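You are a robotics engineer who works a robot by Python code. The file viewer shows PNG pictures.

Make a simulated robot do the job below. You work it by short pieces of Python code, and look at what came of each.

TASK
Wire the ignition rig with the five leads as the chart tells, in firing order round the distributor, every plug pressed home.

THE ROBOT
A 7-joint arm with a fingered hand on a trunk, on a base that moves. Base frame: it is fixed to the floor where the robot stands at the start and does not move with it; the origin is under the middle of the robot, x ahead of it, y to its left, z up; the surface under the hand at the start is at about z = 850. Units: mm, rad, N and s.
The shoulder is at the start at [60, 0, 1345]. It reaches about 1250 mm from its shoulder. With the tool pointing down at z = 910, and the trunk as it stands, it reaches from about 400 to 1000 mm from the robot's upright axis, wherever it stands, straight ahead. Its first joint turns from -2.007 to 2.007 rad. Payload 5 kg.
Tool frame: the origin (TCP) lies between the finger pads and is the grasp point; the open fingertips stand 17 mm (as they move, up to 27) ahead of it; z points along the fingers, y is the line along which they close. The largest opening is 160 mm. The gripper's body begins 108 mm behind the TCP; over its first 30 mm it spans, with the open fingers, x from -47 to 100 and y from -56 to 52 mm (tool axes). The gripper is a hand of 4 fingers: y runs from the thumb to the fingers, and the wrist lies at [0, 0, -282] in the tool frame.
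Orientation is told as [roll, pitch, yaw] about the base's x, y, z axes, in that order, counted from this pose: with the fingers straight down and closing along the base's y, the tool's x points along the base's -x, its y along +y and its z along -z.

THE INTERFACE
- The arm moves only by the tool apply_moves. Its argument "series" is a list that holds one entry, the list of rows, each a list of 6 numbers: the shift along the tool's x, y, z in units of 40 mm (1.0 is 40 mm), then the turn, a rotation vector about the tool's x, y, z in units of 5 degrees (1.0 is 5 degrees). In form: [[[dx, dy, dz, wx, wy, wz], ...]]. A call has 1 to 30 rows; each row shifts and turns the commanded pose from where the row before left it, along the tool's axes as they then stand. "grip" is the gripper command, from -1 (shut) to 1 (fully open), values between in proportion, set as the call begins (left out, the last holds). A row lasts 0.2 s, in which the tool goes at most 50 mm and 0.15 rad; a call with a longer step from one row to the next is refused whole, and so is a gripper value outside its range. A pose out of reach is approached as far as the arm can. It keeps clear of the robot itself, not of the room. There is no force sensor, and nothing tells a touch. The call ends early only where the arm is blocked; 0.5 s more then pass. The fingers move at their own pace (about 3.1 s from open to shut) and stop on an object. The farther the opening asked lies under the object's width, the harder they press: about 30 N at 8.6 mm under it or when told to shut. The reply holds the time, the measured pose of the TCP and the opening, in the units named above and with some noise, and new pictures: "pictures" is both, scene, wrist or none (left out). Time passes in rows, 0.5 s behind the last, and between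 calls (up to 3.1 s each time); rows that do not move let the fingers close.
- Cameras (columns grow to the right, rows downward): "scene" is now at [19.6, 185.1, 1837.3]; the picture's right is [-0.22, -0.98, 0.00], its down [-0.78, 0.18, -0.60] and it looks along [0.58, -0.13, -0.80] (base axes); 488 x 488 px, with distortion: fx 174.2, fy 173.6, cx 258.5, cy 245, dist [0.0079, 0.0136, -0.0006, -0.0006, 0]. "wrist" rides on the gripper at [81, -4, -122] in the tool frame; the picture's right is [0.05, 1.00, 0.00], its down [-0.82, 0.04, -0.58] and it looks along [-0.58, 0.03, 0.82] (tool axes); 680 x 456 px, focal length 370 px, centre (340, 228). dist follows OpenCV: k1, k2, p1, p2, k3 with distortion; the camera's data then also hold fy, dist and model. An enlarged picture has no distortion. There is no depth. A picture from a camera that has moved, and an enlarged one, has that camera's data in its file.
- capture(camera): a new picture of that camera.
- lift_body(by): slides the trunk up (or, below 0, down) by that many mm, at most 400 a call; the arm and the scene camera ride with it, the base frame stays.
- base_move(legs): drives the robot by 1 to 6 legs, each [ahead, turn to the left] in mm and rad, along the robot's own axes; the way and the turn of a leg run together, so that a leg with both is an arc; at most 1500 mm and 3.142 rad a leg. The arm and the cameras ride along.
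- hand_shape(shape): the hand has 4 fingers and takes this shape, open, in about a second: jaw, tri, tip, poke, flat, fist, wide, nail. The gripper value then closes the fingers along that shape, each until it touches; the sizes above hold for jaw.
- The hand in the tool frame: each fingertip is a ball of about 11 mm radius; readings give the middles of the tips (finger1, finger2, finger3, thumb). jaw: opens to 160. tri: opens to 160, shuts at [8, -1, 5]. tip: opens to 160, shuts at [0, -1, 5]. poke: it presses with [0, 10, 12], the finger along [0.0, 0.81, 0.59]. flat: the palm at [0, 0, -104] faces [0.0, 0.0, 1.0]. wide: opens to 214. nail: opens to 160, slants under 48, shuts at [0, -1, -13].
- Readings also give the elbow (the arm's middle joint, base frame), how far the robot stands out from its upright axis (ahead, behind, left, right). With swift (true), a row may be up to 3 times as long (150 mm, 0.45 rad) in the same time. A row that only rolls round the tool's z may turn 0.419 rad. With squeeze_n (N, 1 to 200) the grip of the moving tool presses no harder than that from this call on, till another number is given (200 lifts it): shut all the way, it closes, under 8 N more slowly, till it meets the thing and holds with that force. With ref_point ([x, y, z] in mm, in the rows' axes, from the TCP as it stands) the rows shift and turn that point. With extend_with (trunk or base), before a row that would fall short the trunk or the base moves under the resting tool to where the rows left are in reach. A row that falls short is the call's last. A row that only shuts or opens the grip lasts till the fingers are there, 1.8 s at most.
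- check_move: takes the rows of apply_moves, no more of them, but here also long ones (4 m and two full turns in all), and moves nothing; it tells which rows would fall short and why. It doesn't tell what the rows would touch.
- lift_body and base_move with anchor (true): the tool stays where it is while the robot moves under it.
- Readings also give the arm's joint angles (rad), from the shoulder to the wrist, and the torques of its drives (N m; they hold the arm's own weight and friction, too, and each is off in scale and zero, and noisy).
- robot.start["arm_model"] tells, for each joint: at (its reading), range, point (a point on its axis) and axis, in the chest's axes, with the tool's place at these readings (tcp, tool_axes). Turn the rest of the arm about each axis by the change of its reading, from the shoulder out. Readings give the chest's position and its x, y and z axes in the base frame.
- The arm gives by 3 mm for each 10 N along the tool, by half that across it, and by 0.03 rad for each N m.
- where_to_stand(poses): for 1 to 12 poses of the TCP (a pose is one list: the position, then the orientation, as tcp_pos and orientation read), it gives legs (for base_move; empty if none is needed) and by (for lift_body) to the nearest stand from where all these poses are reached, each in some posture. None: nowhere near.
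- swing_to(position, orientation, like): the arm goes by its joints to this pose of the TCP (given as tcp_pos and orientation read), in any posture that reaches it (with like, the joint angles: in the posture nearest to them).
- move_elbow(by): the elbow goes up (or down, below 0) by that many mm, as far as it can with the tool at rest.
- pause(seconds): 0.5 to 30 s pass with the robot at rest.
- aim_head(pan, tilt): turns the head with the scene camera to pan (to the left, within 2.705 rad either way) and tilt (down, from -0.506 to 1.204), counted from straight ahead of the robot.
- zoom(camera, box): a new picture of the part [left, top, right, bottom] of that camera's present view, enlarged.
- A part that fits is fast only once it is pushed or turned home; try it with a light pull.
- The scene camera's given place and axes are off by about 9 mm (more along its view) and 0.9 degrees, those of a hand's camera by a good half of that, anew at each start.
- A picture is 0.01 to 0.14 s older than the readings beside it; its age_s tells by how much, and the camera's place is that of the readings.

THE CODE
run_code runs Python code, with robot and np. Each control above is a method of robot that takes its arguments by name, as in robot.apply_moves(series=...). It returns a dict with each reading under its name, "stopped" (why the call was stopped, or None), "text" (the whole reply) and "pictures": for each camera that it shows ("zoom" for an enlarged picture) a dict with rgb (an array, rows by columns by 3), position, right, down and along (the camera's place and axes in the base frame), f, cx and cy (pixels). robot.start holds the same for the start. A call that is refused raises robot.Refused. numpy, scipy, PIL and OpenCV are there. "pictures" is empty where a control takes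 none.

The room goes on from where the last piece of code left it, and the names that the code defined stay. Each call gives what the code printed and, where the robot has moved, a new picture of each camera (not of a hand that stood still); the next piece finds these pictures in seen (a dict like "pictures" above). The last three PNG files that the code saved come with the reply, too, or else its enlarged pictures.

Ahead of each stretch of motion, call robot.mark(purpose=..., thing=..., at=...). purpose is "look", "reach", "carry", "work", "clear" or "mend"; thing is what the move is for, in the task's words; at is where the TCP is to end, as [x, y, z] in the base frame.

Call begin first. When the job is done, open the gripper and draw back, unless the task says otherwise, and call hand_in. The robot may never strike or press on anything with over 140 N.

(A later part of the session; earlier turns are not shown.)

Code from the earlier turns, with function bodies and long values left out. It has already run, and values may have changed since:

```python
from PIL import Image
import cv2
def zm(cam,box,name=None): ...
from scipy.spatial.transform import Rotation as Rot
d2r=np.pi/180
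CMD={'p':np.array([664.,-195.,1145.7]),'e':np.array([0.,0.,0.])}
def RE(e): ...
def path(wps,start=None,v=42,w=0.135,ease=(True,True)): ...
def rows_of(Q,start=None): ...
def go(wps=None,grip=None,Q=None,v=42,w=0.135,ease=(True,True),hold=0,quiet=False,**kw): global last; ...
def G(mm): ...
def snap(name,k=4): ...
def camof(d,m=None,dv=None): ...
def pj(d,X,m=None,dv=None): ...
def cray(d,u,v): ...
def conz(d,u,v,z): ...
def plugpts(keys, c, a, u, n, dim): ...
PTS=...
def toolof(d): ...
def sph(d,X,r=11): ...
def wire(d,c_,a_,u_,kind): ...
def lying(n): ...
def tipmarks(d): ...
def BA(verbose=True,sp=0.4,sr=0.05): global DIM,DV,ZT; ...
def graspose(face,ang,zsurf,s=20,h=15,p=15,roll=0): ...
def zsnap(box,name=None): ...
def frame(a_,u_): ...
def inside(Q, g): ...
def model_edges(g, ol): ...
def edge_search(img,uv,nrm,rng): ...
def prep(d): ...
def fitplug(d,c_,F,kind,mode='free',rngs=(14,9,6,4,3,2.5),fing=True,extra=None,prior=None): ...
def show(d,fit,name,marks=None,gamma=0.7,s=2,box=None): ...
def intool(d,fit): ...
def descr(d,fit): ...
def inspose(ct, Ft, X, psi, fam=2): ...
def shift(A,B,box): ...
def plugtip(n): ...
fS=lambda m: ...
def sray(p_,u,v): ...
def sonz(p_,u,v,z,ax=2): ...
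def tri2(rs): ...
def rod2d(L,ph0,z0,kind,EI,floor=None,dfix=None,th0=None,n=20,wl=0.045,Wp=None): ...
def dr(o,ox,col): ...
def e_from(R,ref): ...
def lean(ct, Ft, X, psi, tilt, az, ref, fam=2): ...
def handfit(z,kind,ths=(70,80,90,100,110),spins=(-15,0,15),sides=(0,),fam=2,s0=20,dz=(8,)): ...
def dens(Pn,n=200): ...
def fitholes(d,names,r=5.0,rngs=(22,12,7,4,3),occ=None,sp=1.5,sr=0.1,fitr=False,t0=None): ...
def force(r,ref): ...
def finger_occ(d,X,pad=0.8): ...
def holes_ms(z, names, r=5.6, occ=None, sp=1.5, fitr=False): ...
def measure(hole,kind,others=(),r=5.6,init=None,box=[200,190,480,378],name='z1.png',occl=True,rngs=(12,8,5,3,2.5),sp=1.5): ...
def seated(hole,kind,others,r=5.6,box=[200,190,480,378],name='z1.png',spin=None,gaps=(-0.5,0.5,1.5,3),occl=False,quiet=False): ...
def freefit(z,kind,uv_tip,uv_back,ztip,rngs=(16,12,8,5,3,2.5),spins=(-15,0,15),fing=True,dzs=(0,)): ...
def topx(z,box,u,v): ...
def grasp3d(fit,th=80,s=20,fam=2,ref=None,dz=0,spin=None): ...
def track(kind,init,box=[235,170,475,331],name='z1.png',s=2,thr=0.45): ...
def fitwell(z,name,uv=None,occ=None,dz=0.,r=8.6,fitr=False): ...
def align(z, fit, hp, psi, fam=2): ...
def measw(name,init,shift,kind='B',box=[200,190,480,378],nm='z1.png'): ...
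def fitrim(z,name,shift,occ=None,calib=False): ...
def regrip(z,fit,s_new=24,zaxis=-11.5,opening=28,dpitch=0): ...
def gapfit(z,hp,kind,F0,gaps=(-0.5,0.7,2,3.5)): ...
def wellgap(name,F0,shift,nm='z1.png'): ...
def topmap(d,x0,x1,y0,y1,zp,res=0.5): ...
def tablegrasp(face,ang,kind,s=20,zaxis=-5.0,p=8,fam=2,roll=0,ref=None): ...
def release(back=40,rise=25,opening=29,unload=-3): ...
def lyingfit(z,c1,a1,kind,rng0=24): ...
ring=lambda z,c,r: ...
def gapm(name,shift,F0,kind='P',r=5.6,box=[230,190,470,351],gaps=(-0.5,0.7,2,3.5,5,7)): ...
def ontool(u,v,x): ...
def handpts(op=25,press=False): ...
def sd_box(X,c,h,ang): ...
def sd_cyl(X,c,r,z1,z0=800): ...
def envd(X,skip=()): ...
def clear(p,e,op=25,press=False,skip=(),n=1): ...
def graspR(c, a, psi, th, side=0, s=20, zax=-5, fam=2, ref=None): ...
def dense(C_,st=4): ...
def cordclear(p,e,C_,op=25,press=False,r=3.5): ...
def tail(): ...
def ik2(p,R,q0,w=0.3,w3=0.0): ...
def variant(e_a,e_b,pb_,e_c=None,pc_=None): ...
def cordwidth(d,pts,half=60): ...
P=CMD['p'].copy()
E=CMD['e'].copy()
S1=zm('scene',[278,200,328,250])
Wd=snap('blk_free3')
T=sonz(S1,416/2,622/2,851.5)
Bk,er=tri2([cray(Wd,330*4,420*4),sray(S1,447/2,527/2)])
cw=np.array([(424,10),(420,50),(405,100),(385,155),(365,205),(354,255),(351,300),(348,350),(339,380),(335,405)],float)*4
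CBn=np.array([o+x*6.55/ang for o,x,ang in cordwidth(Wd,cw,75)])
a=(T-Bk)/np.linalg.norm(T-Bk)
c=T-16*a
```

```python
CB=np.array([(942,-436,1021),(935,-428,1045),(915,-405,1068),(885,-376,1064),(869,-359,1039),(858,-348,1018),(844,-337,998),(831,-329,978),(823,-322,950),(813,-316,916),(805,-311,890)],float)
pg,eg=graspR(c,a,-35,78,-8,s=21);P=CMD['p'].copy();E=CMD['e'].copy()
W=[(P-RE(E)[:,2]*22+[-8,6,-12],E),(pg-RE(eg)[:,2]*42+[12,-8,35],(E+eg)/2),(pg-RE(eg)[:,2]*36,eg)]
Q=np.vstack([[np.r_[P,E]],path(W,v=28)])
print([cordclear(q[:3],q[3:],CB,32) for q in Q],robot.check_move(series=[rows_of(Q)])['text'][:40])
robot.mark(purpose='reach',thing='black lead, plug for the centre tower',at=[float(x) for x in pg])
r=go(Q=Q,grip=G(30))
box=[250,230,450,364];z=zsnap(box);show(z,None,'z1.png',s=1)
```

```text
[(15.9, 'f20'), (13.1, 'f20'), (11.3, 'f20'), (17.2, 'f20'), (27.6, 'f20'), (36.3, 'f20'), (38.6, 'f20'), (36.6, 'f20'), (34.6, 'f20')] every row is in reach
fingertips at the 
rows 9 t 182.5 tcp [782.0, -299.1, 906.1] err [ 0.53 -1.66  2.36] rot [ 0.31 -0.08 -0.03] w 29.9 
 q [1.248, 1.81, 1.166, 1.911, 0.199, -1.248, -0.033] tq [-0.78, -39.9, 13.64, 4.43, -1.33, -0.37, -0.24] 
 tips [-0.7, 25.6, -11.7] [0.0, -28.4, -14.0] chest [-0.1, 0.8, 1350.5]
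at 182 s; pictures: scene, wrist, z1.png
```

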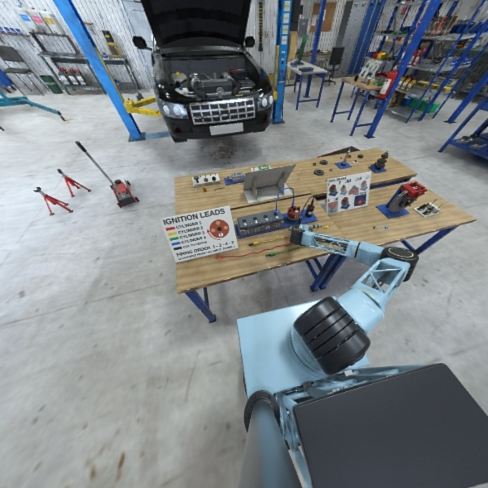

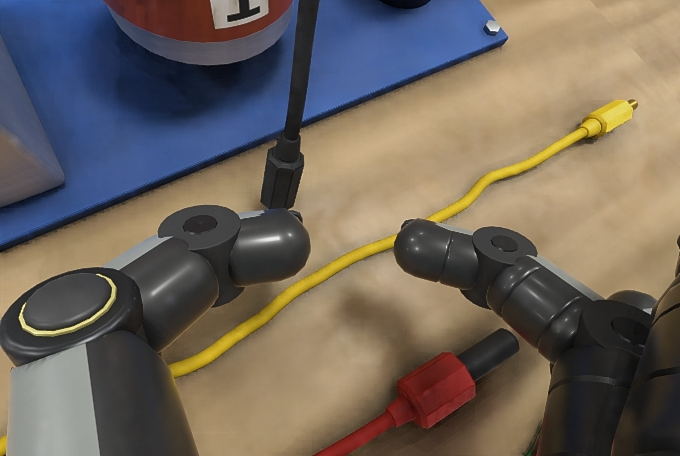

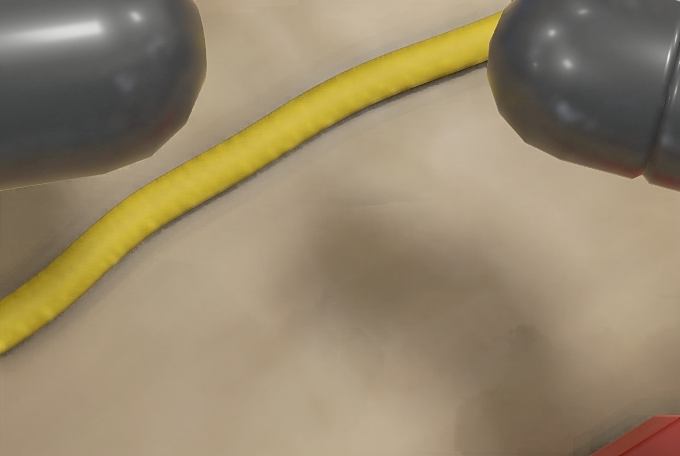

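```python
box=[200,120,380,241];z=zsnap(box)
def hangfit(z,box,kind,uv_face,uv_back,dists,els=(-60,-70,-80),spins=(-15,0,15),az0=None):
    best=None
    for d_ in dists:
        o,x=cray(z,*topx(z,box,*uv_face));c_=o+x*d_;o,x=cray(z,*topx(z,box,*uv_back));b_=x@(c_-o);disc=b_*b_-((c_-o)@(c_-o)-28**2)
        for t in ([b_-np.sqrt(disc),b_+np.sqrt(disc)] if disc>0 else [b_]):
            a_=c_-(o+t*x);a_/=np.linalg.norm(a_)
            for sp in spins:
                try: f1=fitplug(z,c_,frame(a_,o-c_)@Rot.from_euler('z',sp*d2r).as_matrix(),kind,rngs=(16,12,8,5,3,2.5))
                except Exception: continue
                s_=float((f1['w']*(np.abs(f1['r'])<1.0)).sum())
                if best is None or s_>best[0]:best=(s_,f1)
    f1=best[1];a_=f1['F'][:,2];f1['az']=np.degrees(np.arctan2(a_[1],a_[0]));f1['el']=np.degrees(np.arcsin(a_[2]))
    print('face',f1['c'],'tip',f1['tip'],'az %.1f el %.1f rms %.2f'%(f1['az'],f1['el'],f1['rms']),'sd',f1['sd']);return f1
f1=hangfit(z,box,'P',(278,198),(285,153),(178,186,194))
show(z,f1,'z1.png',gamma=0.55)
S1=zm('scene',[278,200,328,250],'s.png')
```

```text
face [ 818.84 -284.72  866.77] tip [ 814.34 -280.46  852.02] az 136.5 el -67.2 rms 0.55 sd [0.15 0.07 0.43 0.25 0.24 0.35]
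at 182 s; pictures: z1.png, s.png
```

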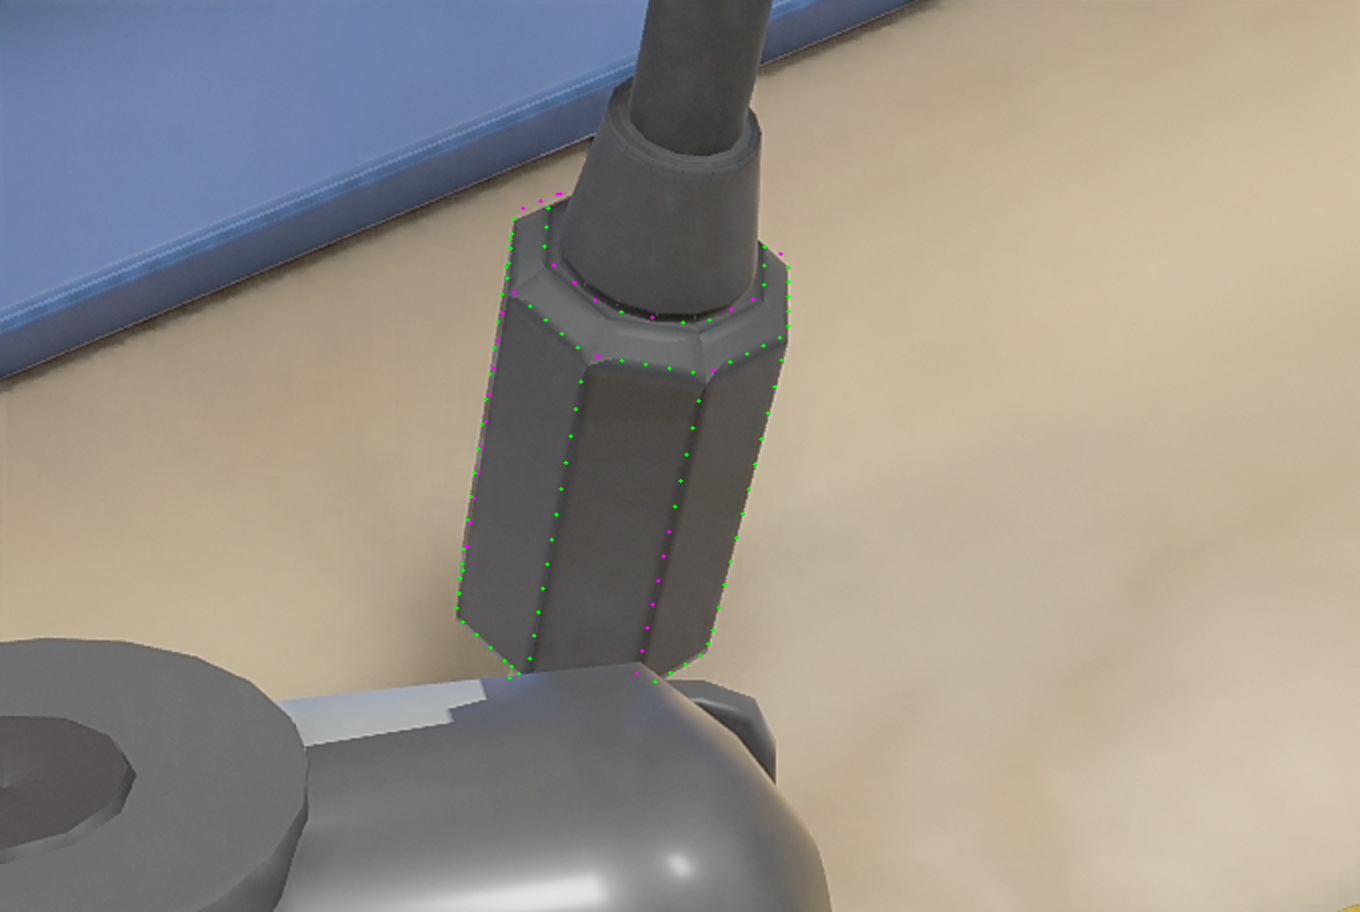

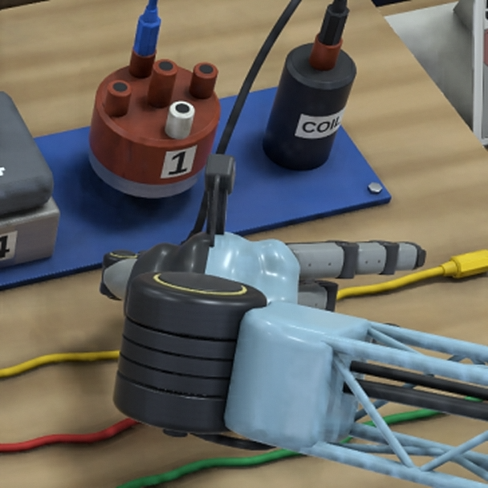

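```python
c=f1['c'];a=f1['F'][:,2];print('flat normals az',[np.round(np.degrees(np.arctan2(n[1],n[0]))) for n in (f1['F'][:,0],)])
for psi in (-45,-38,-30):
    for side in (-4,-8):
        p_,e_=graspR(c,a,psi,80,side,s=20.5);sp=np.degrees(np.arctan2(*((-RE(e_)[:,2])@f1['F'][:,[1,0]])));print(psi,side,np.round(p_),np.round(e_),'spin',round(sp),clear(p_,e_,30,n=3),clear(p_,e_,5,True))
```

```text
flat normals az [np.float64(152.0)]
-45 -4 [ 826. -295.  883.] [-223.   57.    4.] spin 15 [(13.4, 'bench', 'sp-300'), (17.6, 'block', 'th1'), (20.2, 'plate', 'th0')] (1.2, 'bench', 'sp-300')
-45 -8 [ 826. -295.  883.] [-220.   57.    7.] spin 15 [(17.8, 'plate', 'th0'), (19.4, 'block', 'th1'), (21.0, 'bench', 'sp-300')] (7.2, 'bench', 'sp-300')
-38 -4 [ 827. -295.  883.] [-217.   57.    2.] spin 9 [(8.2, 'bench', 'sp-300'), (23.2, 'plate', 'th0'), (25.8, 'block', 'th1')] (-2.8, 'bench', 'sp-300')
-38 -8 [ 827. -295.  883.] [-215.   57.    5.] spin 9 [(15.8, 'bench', 'sp-300'), (21.0, 'plate', 'th0'), (27.7, 'block', 'th1')] (3.1, 'bench', 'sp-300')
-30 -4 [ 827. -294.  883.] [-211.   58.   -1.] spin 3 [(2.2, 'bench', 'sp-300'), (26.9, 'plate', 'th0'), (34.7, 'block', 'th1')] (-7.4, 'bench', 'sp-300')
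-30 -8 [ 827. -294.  883.] [-209.   58.    2.] spin 3 [(9.7, 'bench', 'sp-300'), (25.3, 'plate', 'th0'), (36.2, 'block', 'th1')] (-1.6, 'bench', 'sp-300')
at 182 s; pictures: none, as the robot has not moved
```

```python
pg,eg=graspR(c,a,-38,80,-10,s=21,zax=-5)
off=toolof(z)[0]-CMD['p'];print(off)
pg2=pg-np.array([0,0,0.5])
W=[(pg2-RE(eg)[:,2]*28,eg),(pg2,eg)]
Q=path(W,v=18);print([cordclear(q[:3],q[3:],np.array([c-a*60,c-a*28,c]),30,r=9)[0] for q in Q])
robot.mark(purpose='reach',thing='black lead, plug for the centre tower',at=[float(x) for x in pg])
r=go(Q=Q)
z=zsnap([235,170,475,331]);f2=fitplug(z,c,f1['F'],'P',rngs=(18,12,8,5,3,2.5));descr(z,f2);ct,Ft=intool(z,f2);t_=ct[0]/Ft[0,2];print('s',t_,'axis at pinch',ct-Ft[:,2]*t_);show(z,f2,'z1.png',marks=tipmarks(z),s=1)
```

```text
[-0.37 -1.9   1.67]
[27.6, 26.3, 23.8, 11.5, 7.2, 5.5]
rows 6 t 184.0 tcp [826.9, -295.6, 884.1] err [ 0.11 -0.8   0.9 ] rot [ 0.2  -0.1  -0.05] w 29.9 
 q [1.147, 1.871, 1.189, 1.77, 0.134, -1.274, 0.033] tq [0.46, -41.86, 13.08, 5.01, -1.35, -0.54, -0.26] 
 tips [-0.7, 25.6, -11.7] [0.0, -28.4, -14.0] chest [0.4, -0.4, 1348.3]
in tool: face [-20.36  -6.07  -1.88] tip [-35.88  -8.93   0.77] theta 80.3 side -10.3 rms 0.55 sd [0.05 0.08 0.35 0.21 0.2  0.52]
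s 20.990021395077708 axis at pinch [ 0.   -2.32 -5.35]
at 184 s; pictures: scene, wrist, z1.png
```

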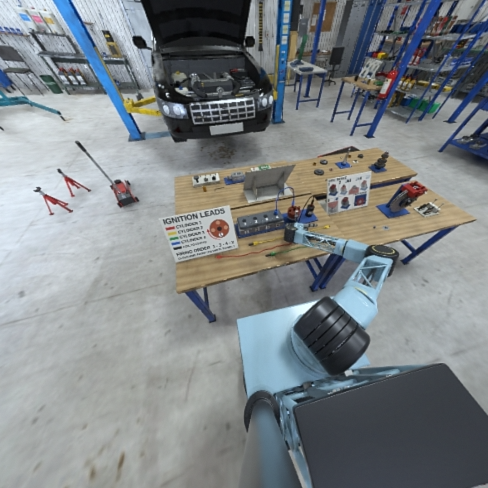

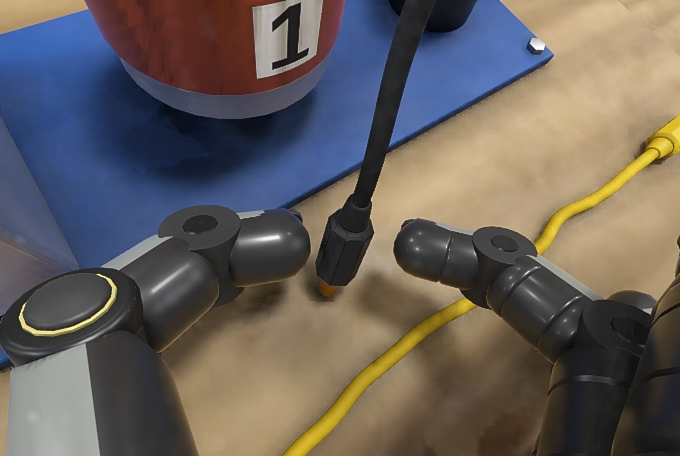

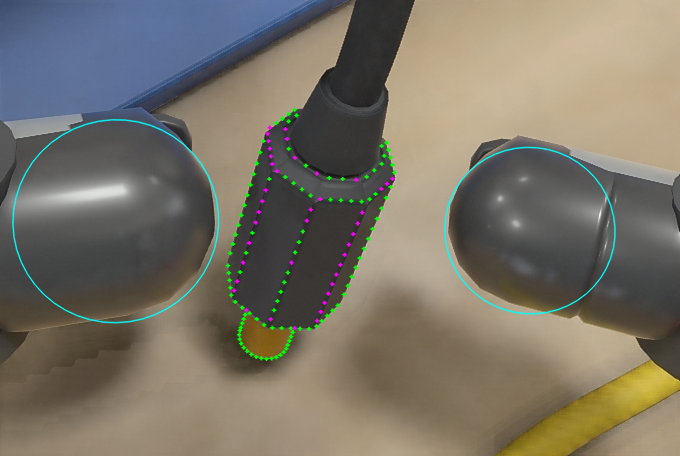

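```python
robot.mark(purpose='carry',thing='black lead, plug for the centre tower',at=[932,-297,1036])
P=CMD['p'].copy();E=CMD['e'].copy()
Q=np.vstack([[np.r_[P,E]]*5,[np.r_[P+[0,0,d],E] for d in (3,9,18,30,42,50)]])
r=go(Q=Q,grip=-1,squeeze_n=8)
F0=frame(np.array([-0.99,0,0.1]),np.array([0,0,-1.]))
z,f1=track('P',(np.array([-20.5,-2.8,0]),F0),s=1)
```

```text
rows 11 t 187.6 tcp [825.6, -295.5, 933.6] err [-1.19 -0.7   0.4 ] rot [ 0.2  -0.1  -0.05] w 8.3 
 q [1.161, 1.815, 1.23, 1.834, 0.199, -1.311, 0.005] tq [-0.91, -41.63, 13.92, 3.42, -1.41, -0.4, -0.28] 
 tips [0.8, 12.7, -11.7] [-0.9, -19.2, -14.3] chest [-0.1, 0.0, 1349.6]
in tool: face [-19.6   -3.43  -3.  ] tip [-35.5   -3.95  -1.35] theta 84.1 side -1.9 rms 0.39 sd [0.05 0.1  0.36 0.28 0.19 0.52]
 pinch at s=19.7 axis z=-5.0 width 8.3
at 188 s; pictures: scene, wrist, z1.png
```

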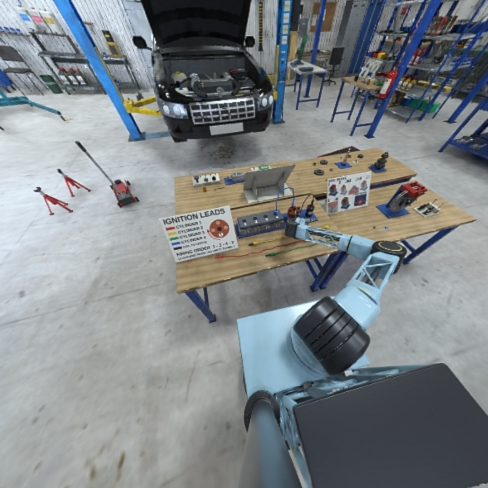

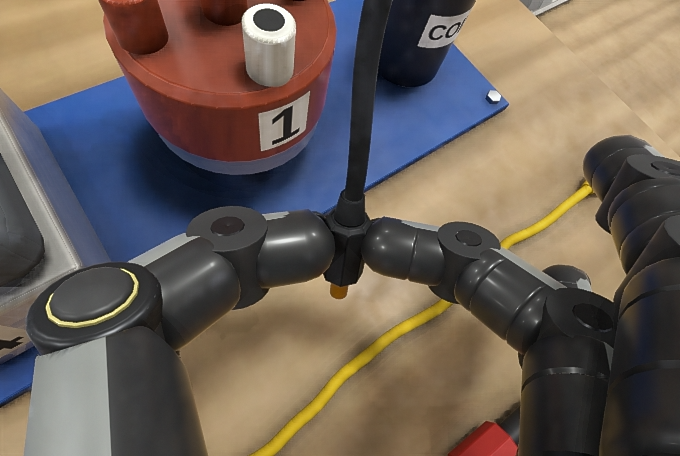

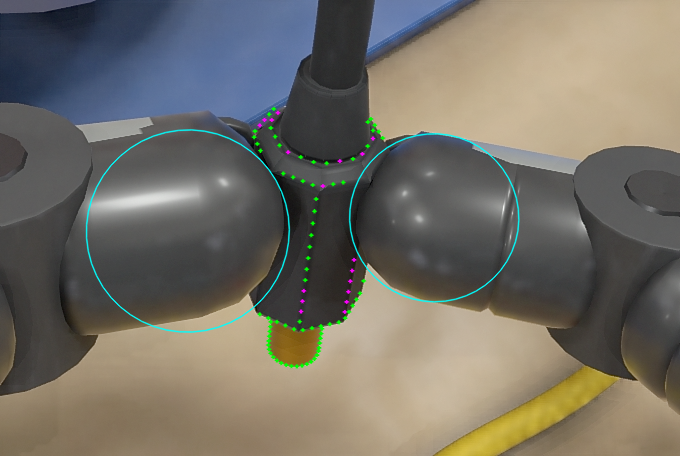

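```python
ct,Ft=intool(z,f1);cen=np.array(PTS['centre'])+[1,1.5,0]
ph,eh=inspose(ct,Ft,cen+[0,0,34],-15);print(ph,eh,clear(ph+[0,0,-34],eh,5,True,n=3),clear(ph+[0,0,-34],eh,23,False,n=3))
E=CMD['e'].copy()
W=[(np.array([838,-296,1010.]),E+(eh-E)*0.45),(np.array([885,-296,1048.]),E+(eh-E)*0.85),(ph,eh)]
Q=path(W,v=32,w=0.11);print([clear(q[:3],q[3:],5,True)[0] for q in Q],robot.check_move(series=[rows_of(Q)])['text'][:40])
r=go(Q=Q,grip=-1,squeeze_n=22)
z,f1=track('P',(ct,Ft),s=1);ct,Ft=intool(z,f1)
z,f1,hp=measure('centre','P',['near','left','right'],init=(ct,Ft),box=[220,190,480,364+0])
```

```text
[ 937.32 -299.76 1033.99] [-195.     84.1     1.86] [(8.1, 'centre', 'th0'), (17.0, 'left', 'th0'), (18.1, 'coilb', 'sp-300')] [(11.5, 'centre', 'th0'), (17.2, 'left', 'th0'), (22.6, 'plug_far', 'th0')]
[39.9, 45.3, 53.2, 60.9, 66.9, 70.8, 52.9, 33.6, 24.7] every row is in reach
fingertips at the 
rows 9 t 189.8 tcp [935.3, -300.0, 1034.4] err [-2.02 -0.24  0.41] rot [-0.03  0.27 -0.34] w 6.5 
 q [1.203, 1.868, 1.274, 1.677, -0.419, -0.829, 0.206] tq [0.03, -43.39, 15.35, 4.81, -1.22, -0.69, -0.3] 
 tips [0.8, 12.7, -11.7] [0.6, -18.1, -13.5] chest [-0.2, -0.2, 1349.3]
in tool: face [-21.08  -2.62  -3.36] tip [-37.07  -2.84  -2.87] theta 88.2 side -0.8 rms 0.37 sd [0.2  0.08 0.25 0.12 0.22 0.46]
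 pinch at s=21.1 axis z=-4.0 width 6.5
in tool: face [-21.2   -2.61  -3.24] tip [-37.2   -2.83  -2.77] theta 88.3 side -0.8 rms 0.33 sd [0.21 0.09 0.26 0.12 0.23 0.51]
rig shift [ 0.63  2.19  1.2  -0.    0.    0.01] rms 0.15 | tip-hole [-3.31 -2.18 16.01] face-hole [-2.02 -2.18 31.96] axis [-0.08 -0.   -1.  ] tool-cmd [-1.68 -0.73  0.68]
at 190 s; pictures: scene, wrist, z1.png
```

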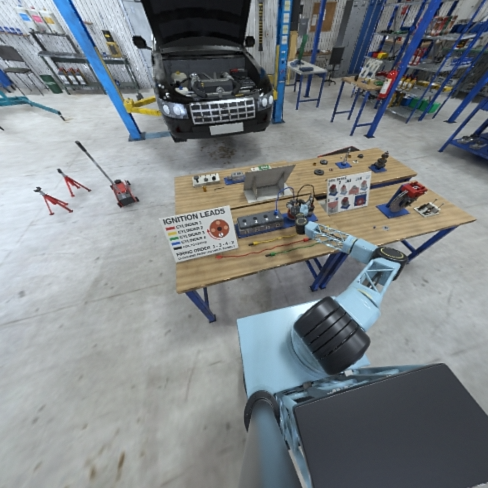

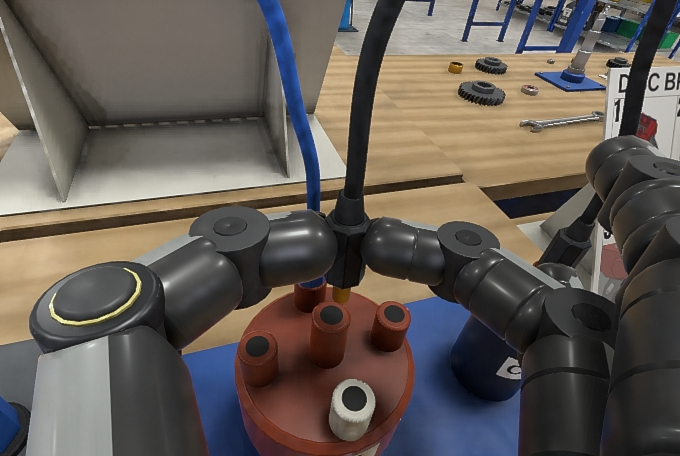

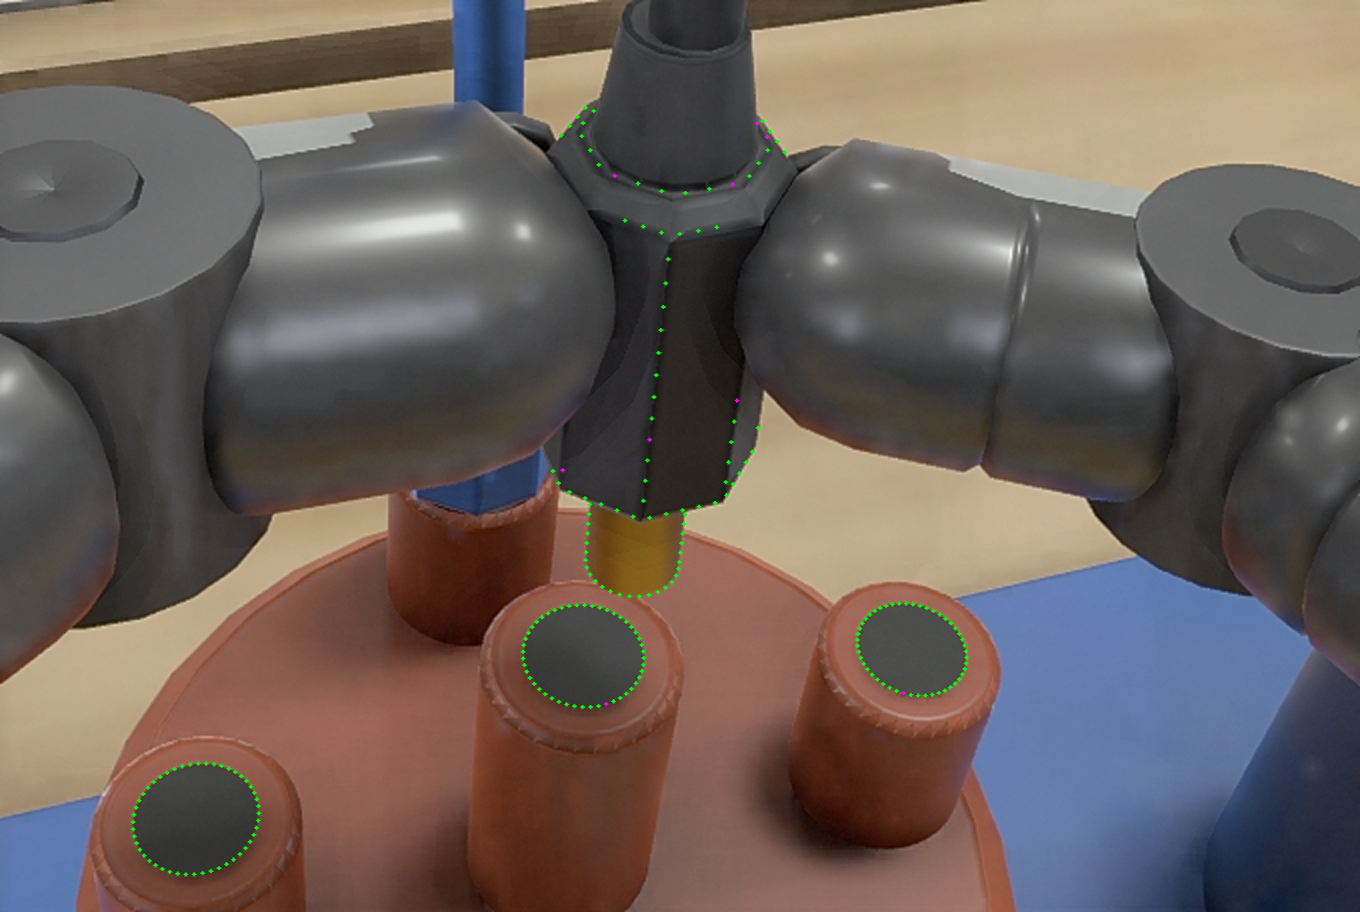

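```python
Ps,Es=align(z,f1,hp,-15);print(Ps,Es);ct,Ft=intool(z,f1)
r=go([(Ps+[0,0,25],Es),(Ps+[0,0,19],Es)],v=10,ease=(False,True));ref0=r
z,f1,hp=measure('centre','P',['left','right'],init=(ct,Ft),box=[220,190,480,364])
```

```text
[ 937.66 -297.57 1002.35] [-194.84   88.56    0.64]
rows 3 t 190.9 tcp [936.3, -297.8, 1022.6] err [-1.36 -0.23  1.25] rot [ 0.06 -0.09  0.21] w 6.5 
 q [1.176, 1.855, 1.201, 1.635, -0.592, -0.866, 0.414] tq [-0.35, -44.21, 14.82, 4.26, -1.18, -1.35, -0.27] 
 tips [0.8, 12.7, -11.7] [0.6, -18.1, -13.5] chest [-1.4, 0.1, 1348.4]
in tool: face [-21.15  -2.63  -3.37] tip [-37.15  -2.87  -3.01] theta 88.7 side -0.9 rms 0.28 sd [0.28 0.1  0.31 0.12 0.22 0.51]
rig shift [-0.19  1.95  0.62  0.06 -0.   -0.  ] rms 0.13 | tip-hole [1.1  0.79 3.65] face-hole [ 1.06  0.7  19.65] axis [ 0.    0.01 -1.  ] tool-cmd [-1.46 -0.36  0.72]
at 191 s; pictures: scene, wrist, z1.png
```

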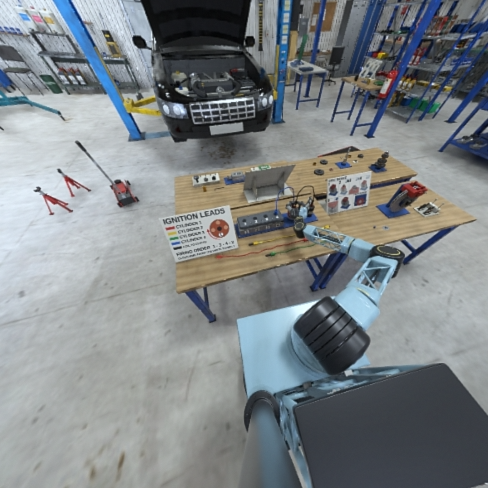

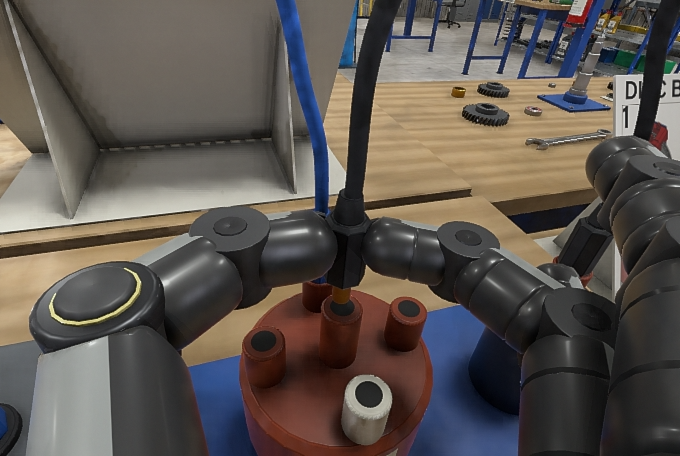

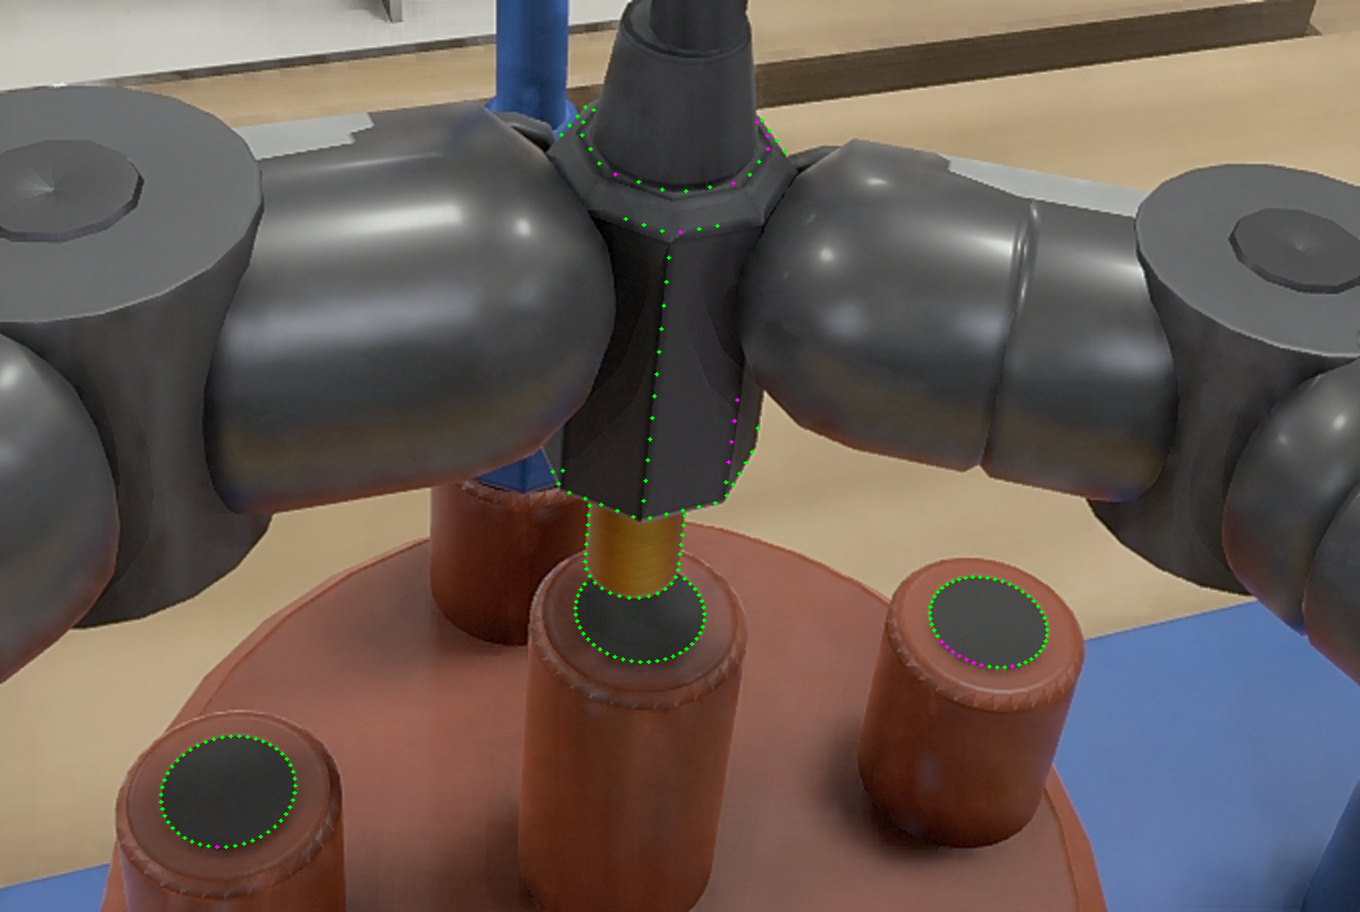

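```python
robot.mark(purpose='work',thing='black lead plug into the centre tower',at=[937,-298,1000])
ct,Ft=intool(z,f1);shiftD=hp-PTS['centre']
P=CMD['p']+[-0.9,-0.7,0];E=CMD['e'].copy();zt=RE(E)[:,2]
r=go(Q=np.array([np.r_[P+[0,0,-d]+zt*k,E] for d,k in ((1.5,0),(5,0),(9,0.3),(13,0.7),(17,1),(20,1.3),(22,1.5))]),grip=-1,squeeze_n=25)
print('F',force(r,ref0))
z,f1,hp=seated('centre','P',['left','right'],box=[220,190,480,364],gaps=(0.5,2,3.5,5,7))
```

```text
rows 7 t 192.5 tcp [937.2, -300.1, 1004.8] err [-1.01 -1.45  5.49] rot [ 0.09 -0.26  0.04] w 5.8 
 q [1.169, 1.878, 1.192, 1.606, -0.628, -0.86, 0.438] tq [2.11, -35.43, 8.44, 0.37, 0.55, 0.15, -0.3] 
 tips [0.8, 12.7, -11.7] [-0.6, -17.1, -12.7] chest [-0.5, 0.3, 1349.3]
F [-3.47  2.43 11.87]
in tool: face [-19.98  -2.51  -5.16] tip [-35.97  -2.65  -4.89] theta 89.0 side -0.5 rms 0.28 sd [0.21 0.1  0.25 0.2  0.34 0.48]
rig shift [0.81 1.82 0.04] rms 0.10 face-hole [-0.45  0.16  4.69] axis [-0.  0. -1.] tool-cmd [-0.84 -0.3   6.01]
at 193 s; pictures: scene, wrist, z1.png
```

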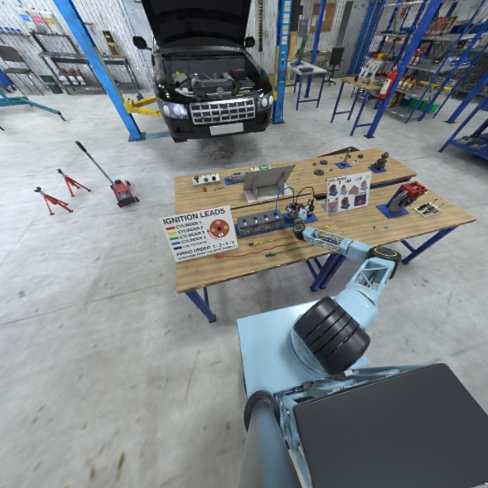

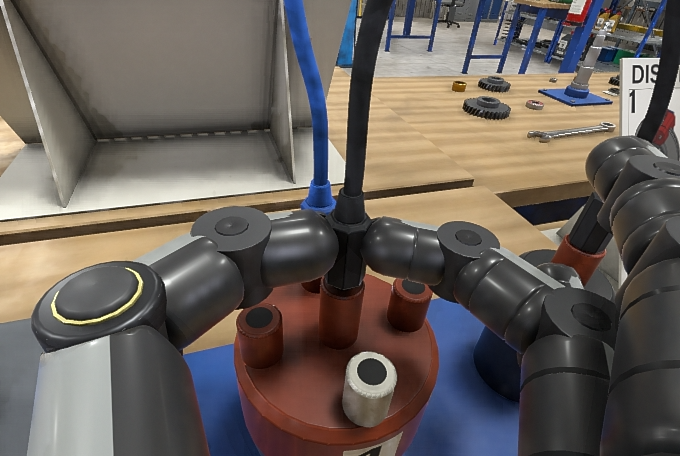

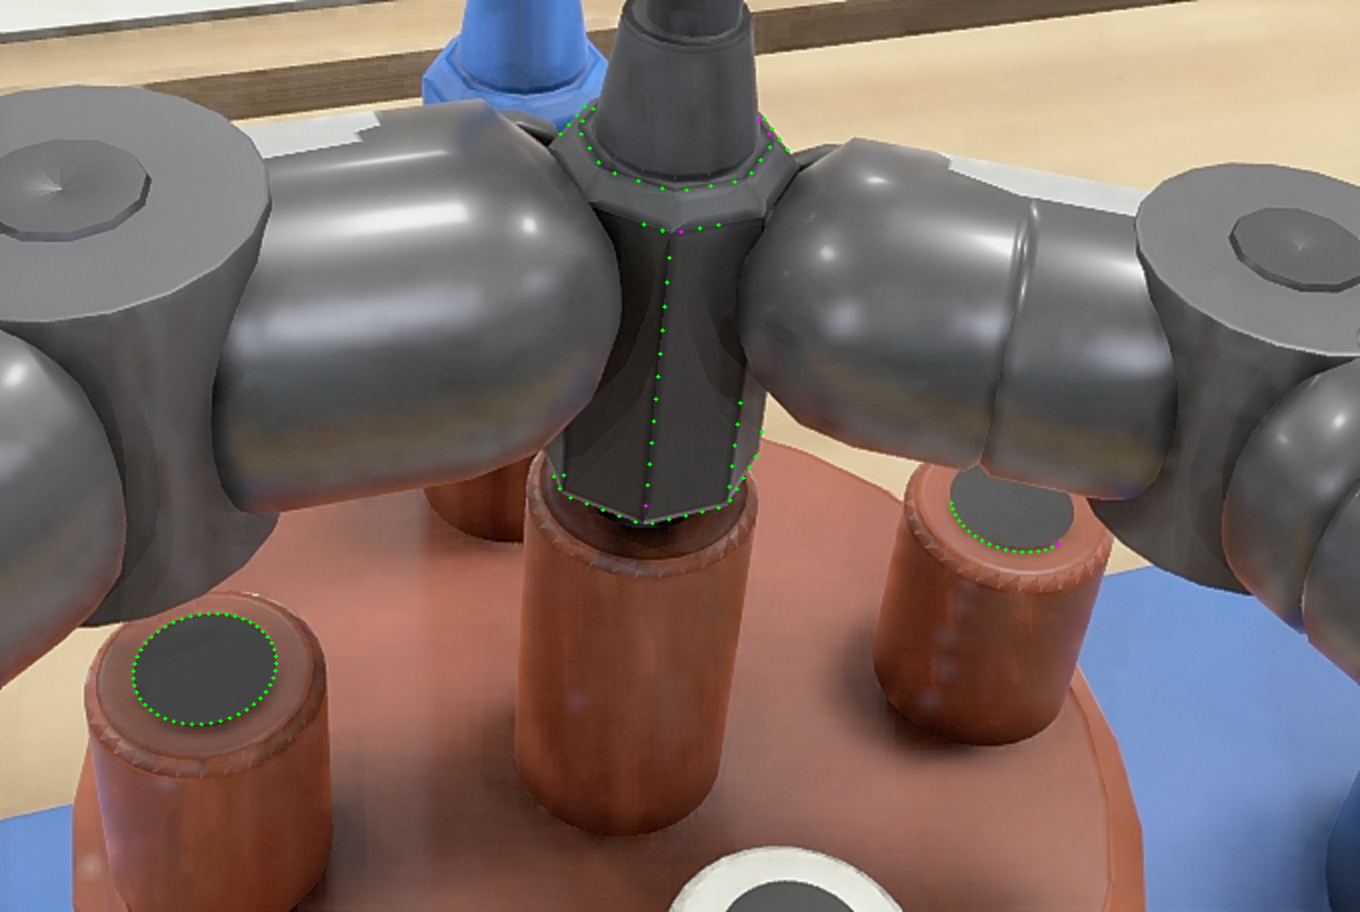

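```python
P=CMD['p'].copy();E=CMD['e'].copy()
r=go(Q=np.array([np.r_[P+[0,0,-d]+zt*k,E] for d,k in ((0,0.5),(2,1),(4.5,1.5),(7,2),(8,2))]),grip=-1,squeeze_n=200)
print('F',force(r,ref0))
z,f1,hp=seated('centre','P',['left','near'],box=[220,215,480,389],gaps=(-0.5,0.7,2,3.5))
```

```text
rows 5 t 193.8 tcp [937.8, -299.5, 1001.1] err [-2.34 -0.33  9.84] rot [ 0.12 -0.48  0.15] w 5.6 
 q [1.147, 1.843, 1.143, 1.59, -0.634, -0.887, 0.506] tq [1.91, -31.63, 4.62, -2.47, 1.7, 1.25, -0.43] 
 tips [0.8, 12.7, -11.7] [-0.6, -17.1, -12.7] chest [-0.9, 0.8, 1350.7]
F [-10.68   4.81  19.68]
in tool: face [-20.23  -2.67  -5.15] tip [-36.22  -2.83  -5.6 ] theta 91.6 side -0.6 rms 0.39 sd [0.31 0.13 0.39 0.35 0.42 0.68]
rig shift [0.33 2.88 1.42] rms 0.15 face-hole [ 0.15 -0.03 -0.77] axis [-0.04  0.01 -1.  ] tool-cmd [-2.74  0.92 10.23]
at 194 s; pictures: scene, wrist, z1.png
```

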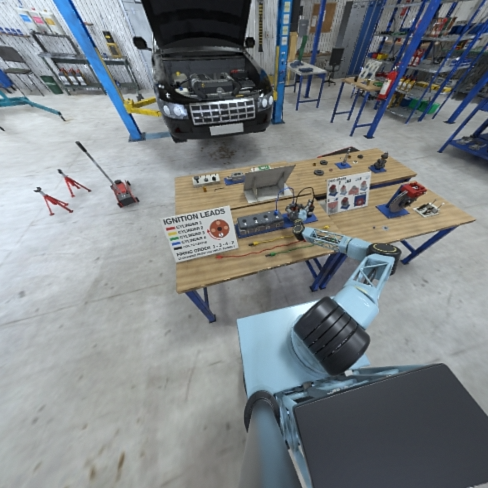

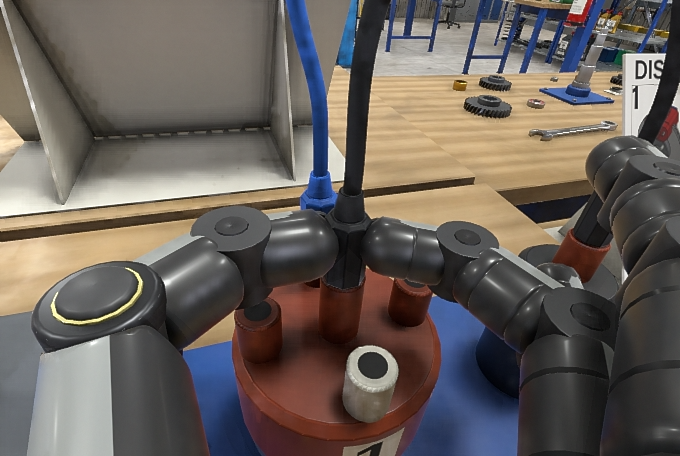

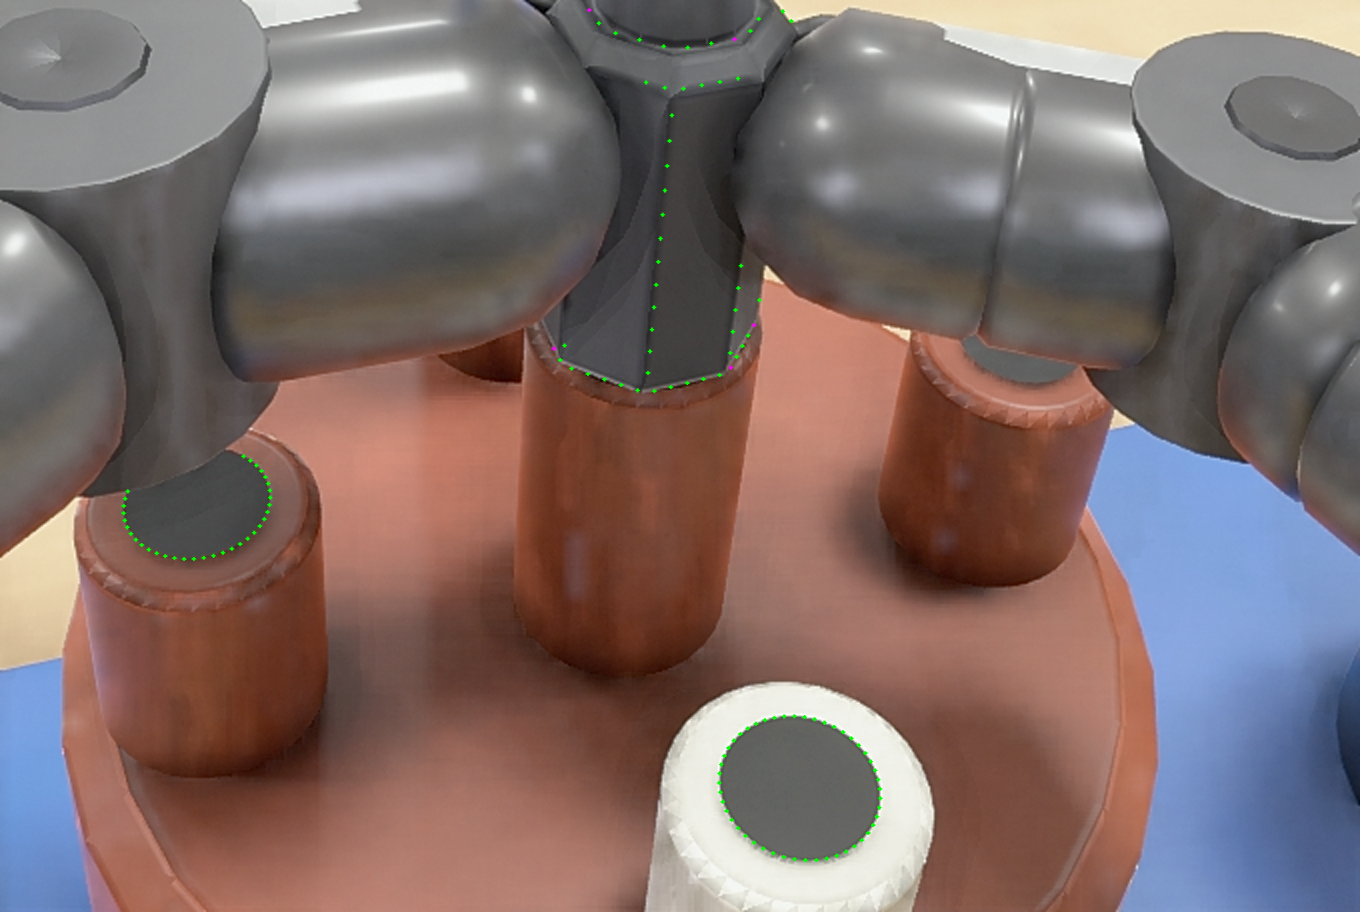

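```python
P=CMD['p'].copy();E=CMD['e'].copy()
r=go(Q=np.array([np.r_[P+[0,0,d]-zt*k,E] for d,k in ((5,1.5),(10,3),(13,3.5),(14,3.5))]))
print('F',force(r,ref0))
z,f1,hp=seated('centre','P',['left','near'],box=[220,215,480,389],gaps=(-0.5,0.7,2,3.5))
z2=zsnap([290,255,403,331]);show(z2,None,'z2.png',gamma=0.5,s=1)
zm('scene',[230,170,350,290],'s.png')
```

```text
rows 4 t 194.9 tcp [938.4, -300.1, 1001.6] err [ 1.64 -1.83 -3.75] rot [ 0.14 -0.02 -0.13] w 5.3 
 q [1.152, 1.833, 1.141, 1.606, -0.618, -0.892, 0.497] tq [2.82, -51.51, 19.39, 2.52, -2.44, -3.77, -0.37] 
 tips [0.8, 12.7, -11.7] [-0.6, -17.1, -12.7] chest [1.0, -0.7, 1350.6]
F [ 1.91  3.83 -8.59]
in tool: face [-20.72  -2.81  -4.66] tip [-36.72  -2.98  -4.65] theta 89.9 side -0.6 rms 0.53 sd [0.21 0.1  0.28 0.32 0.41 0.6 ]
rig shift [0.16 2.61 1.2 ] rms 0.17 face-hole [-0.06  0.   -0.31] axis [-0.02  0.01 -1.  ] tool-cmd [-0.13 -0.23 -3.13]
at 195 s; pictures: scene, wrist, z1.png, z2.png, s.png
```

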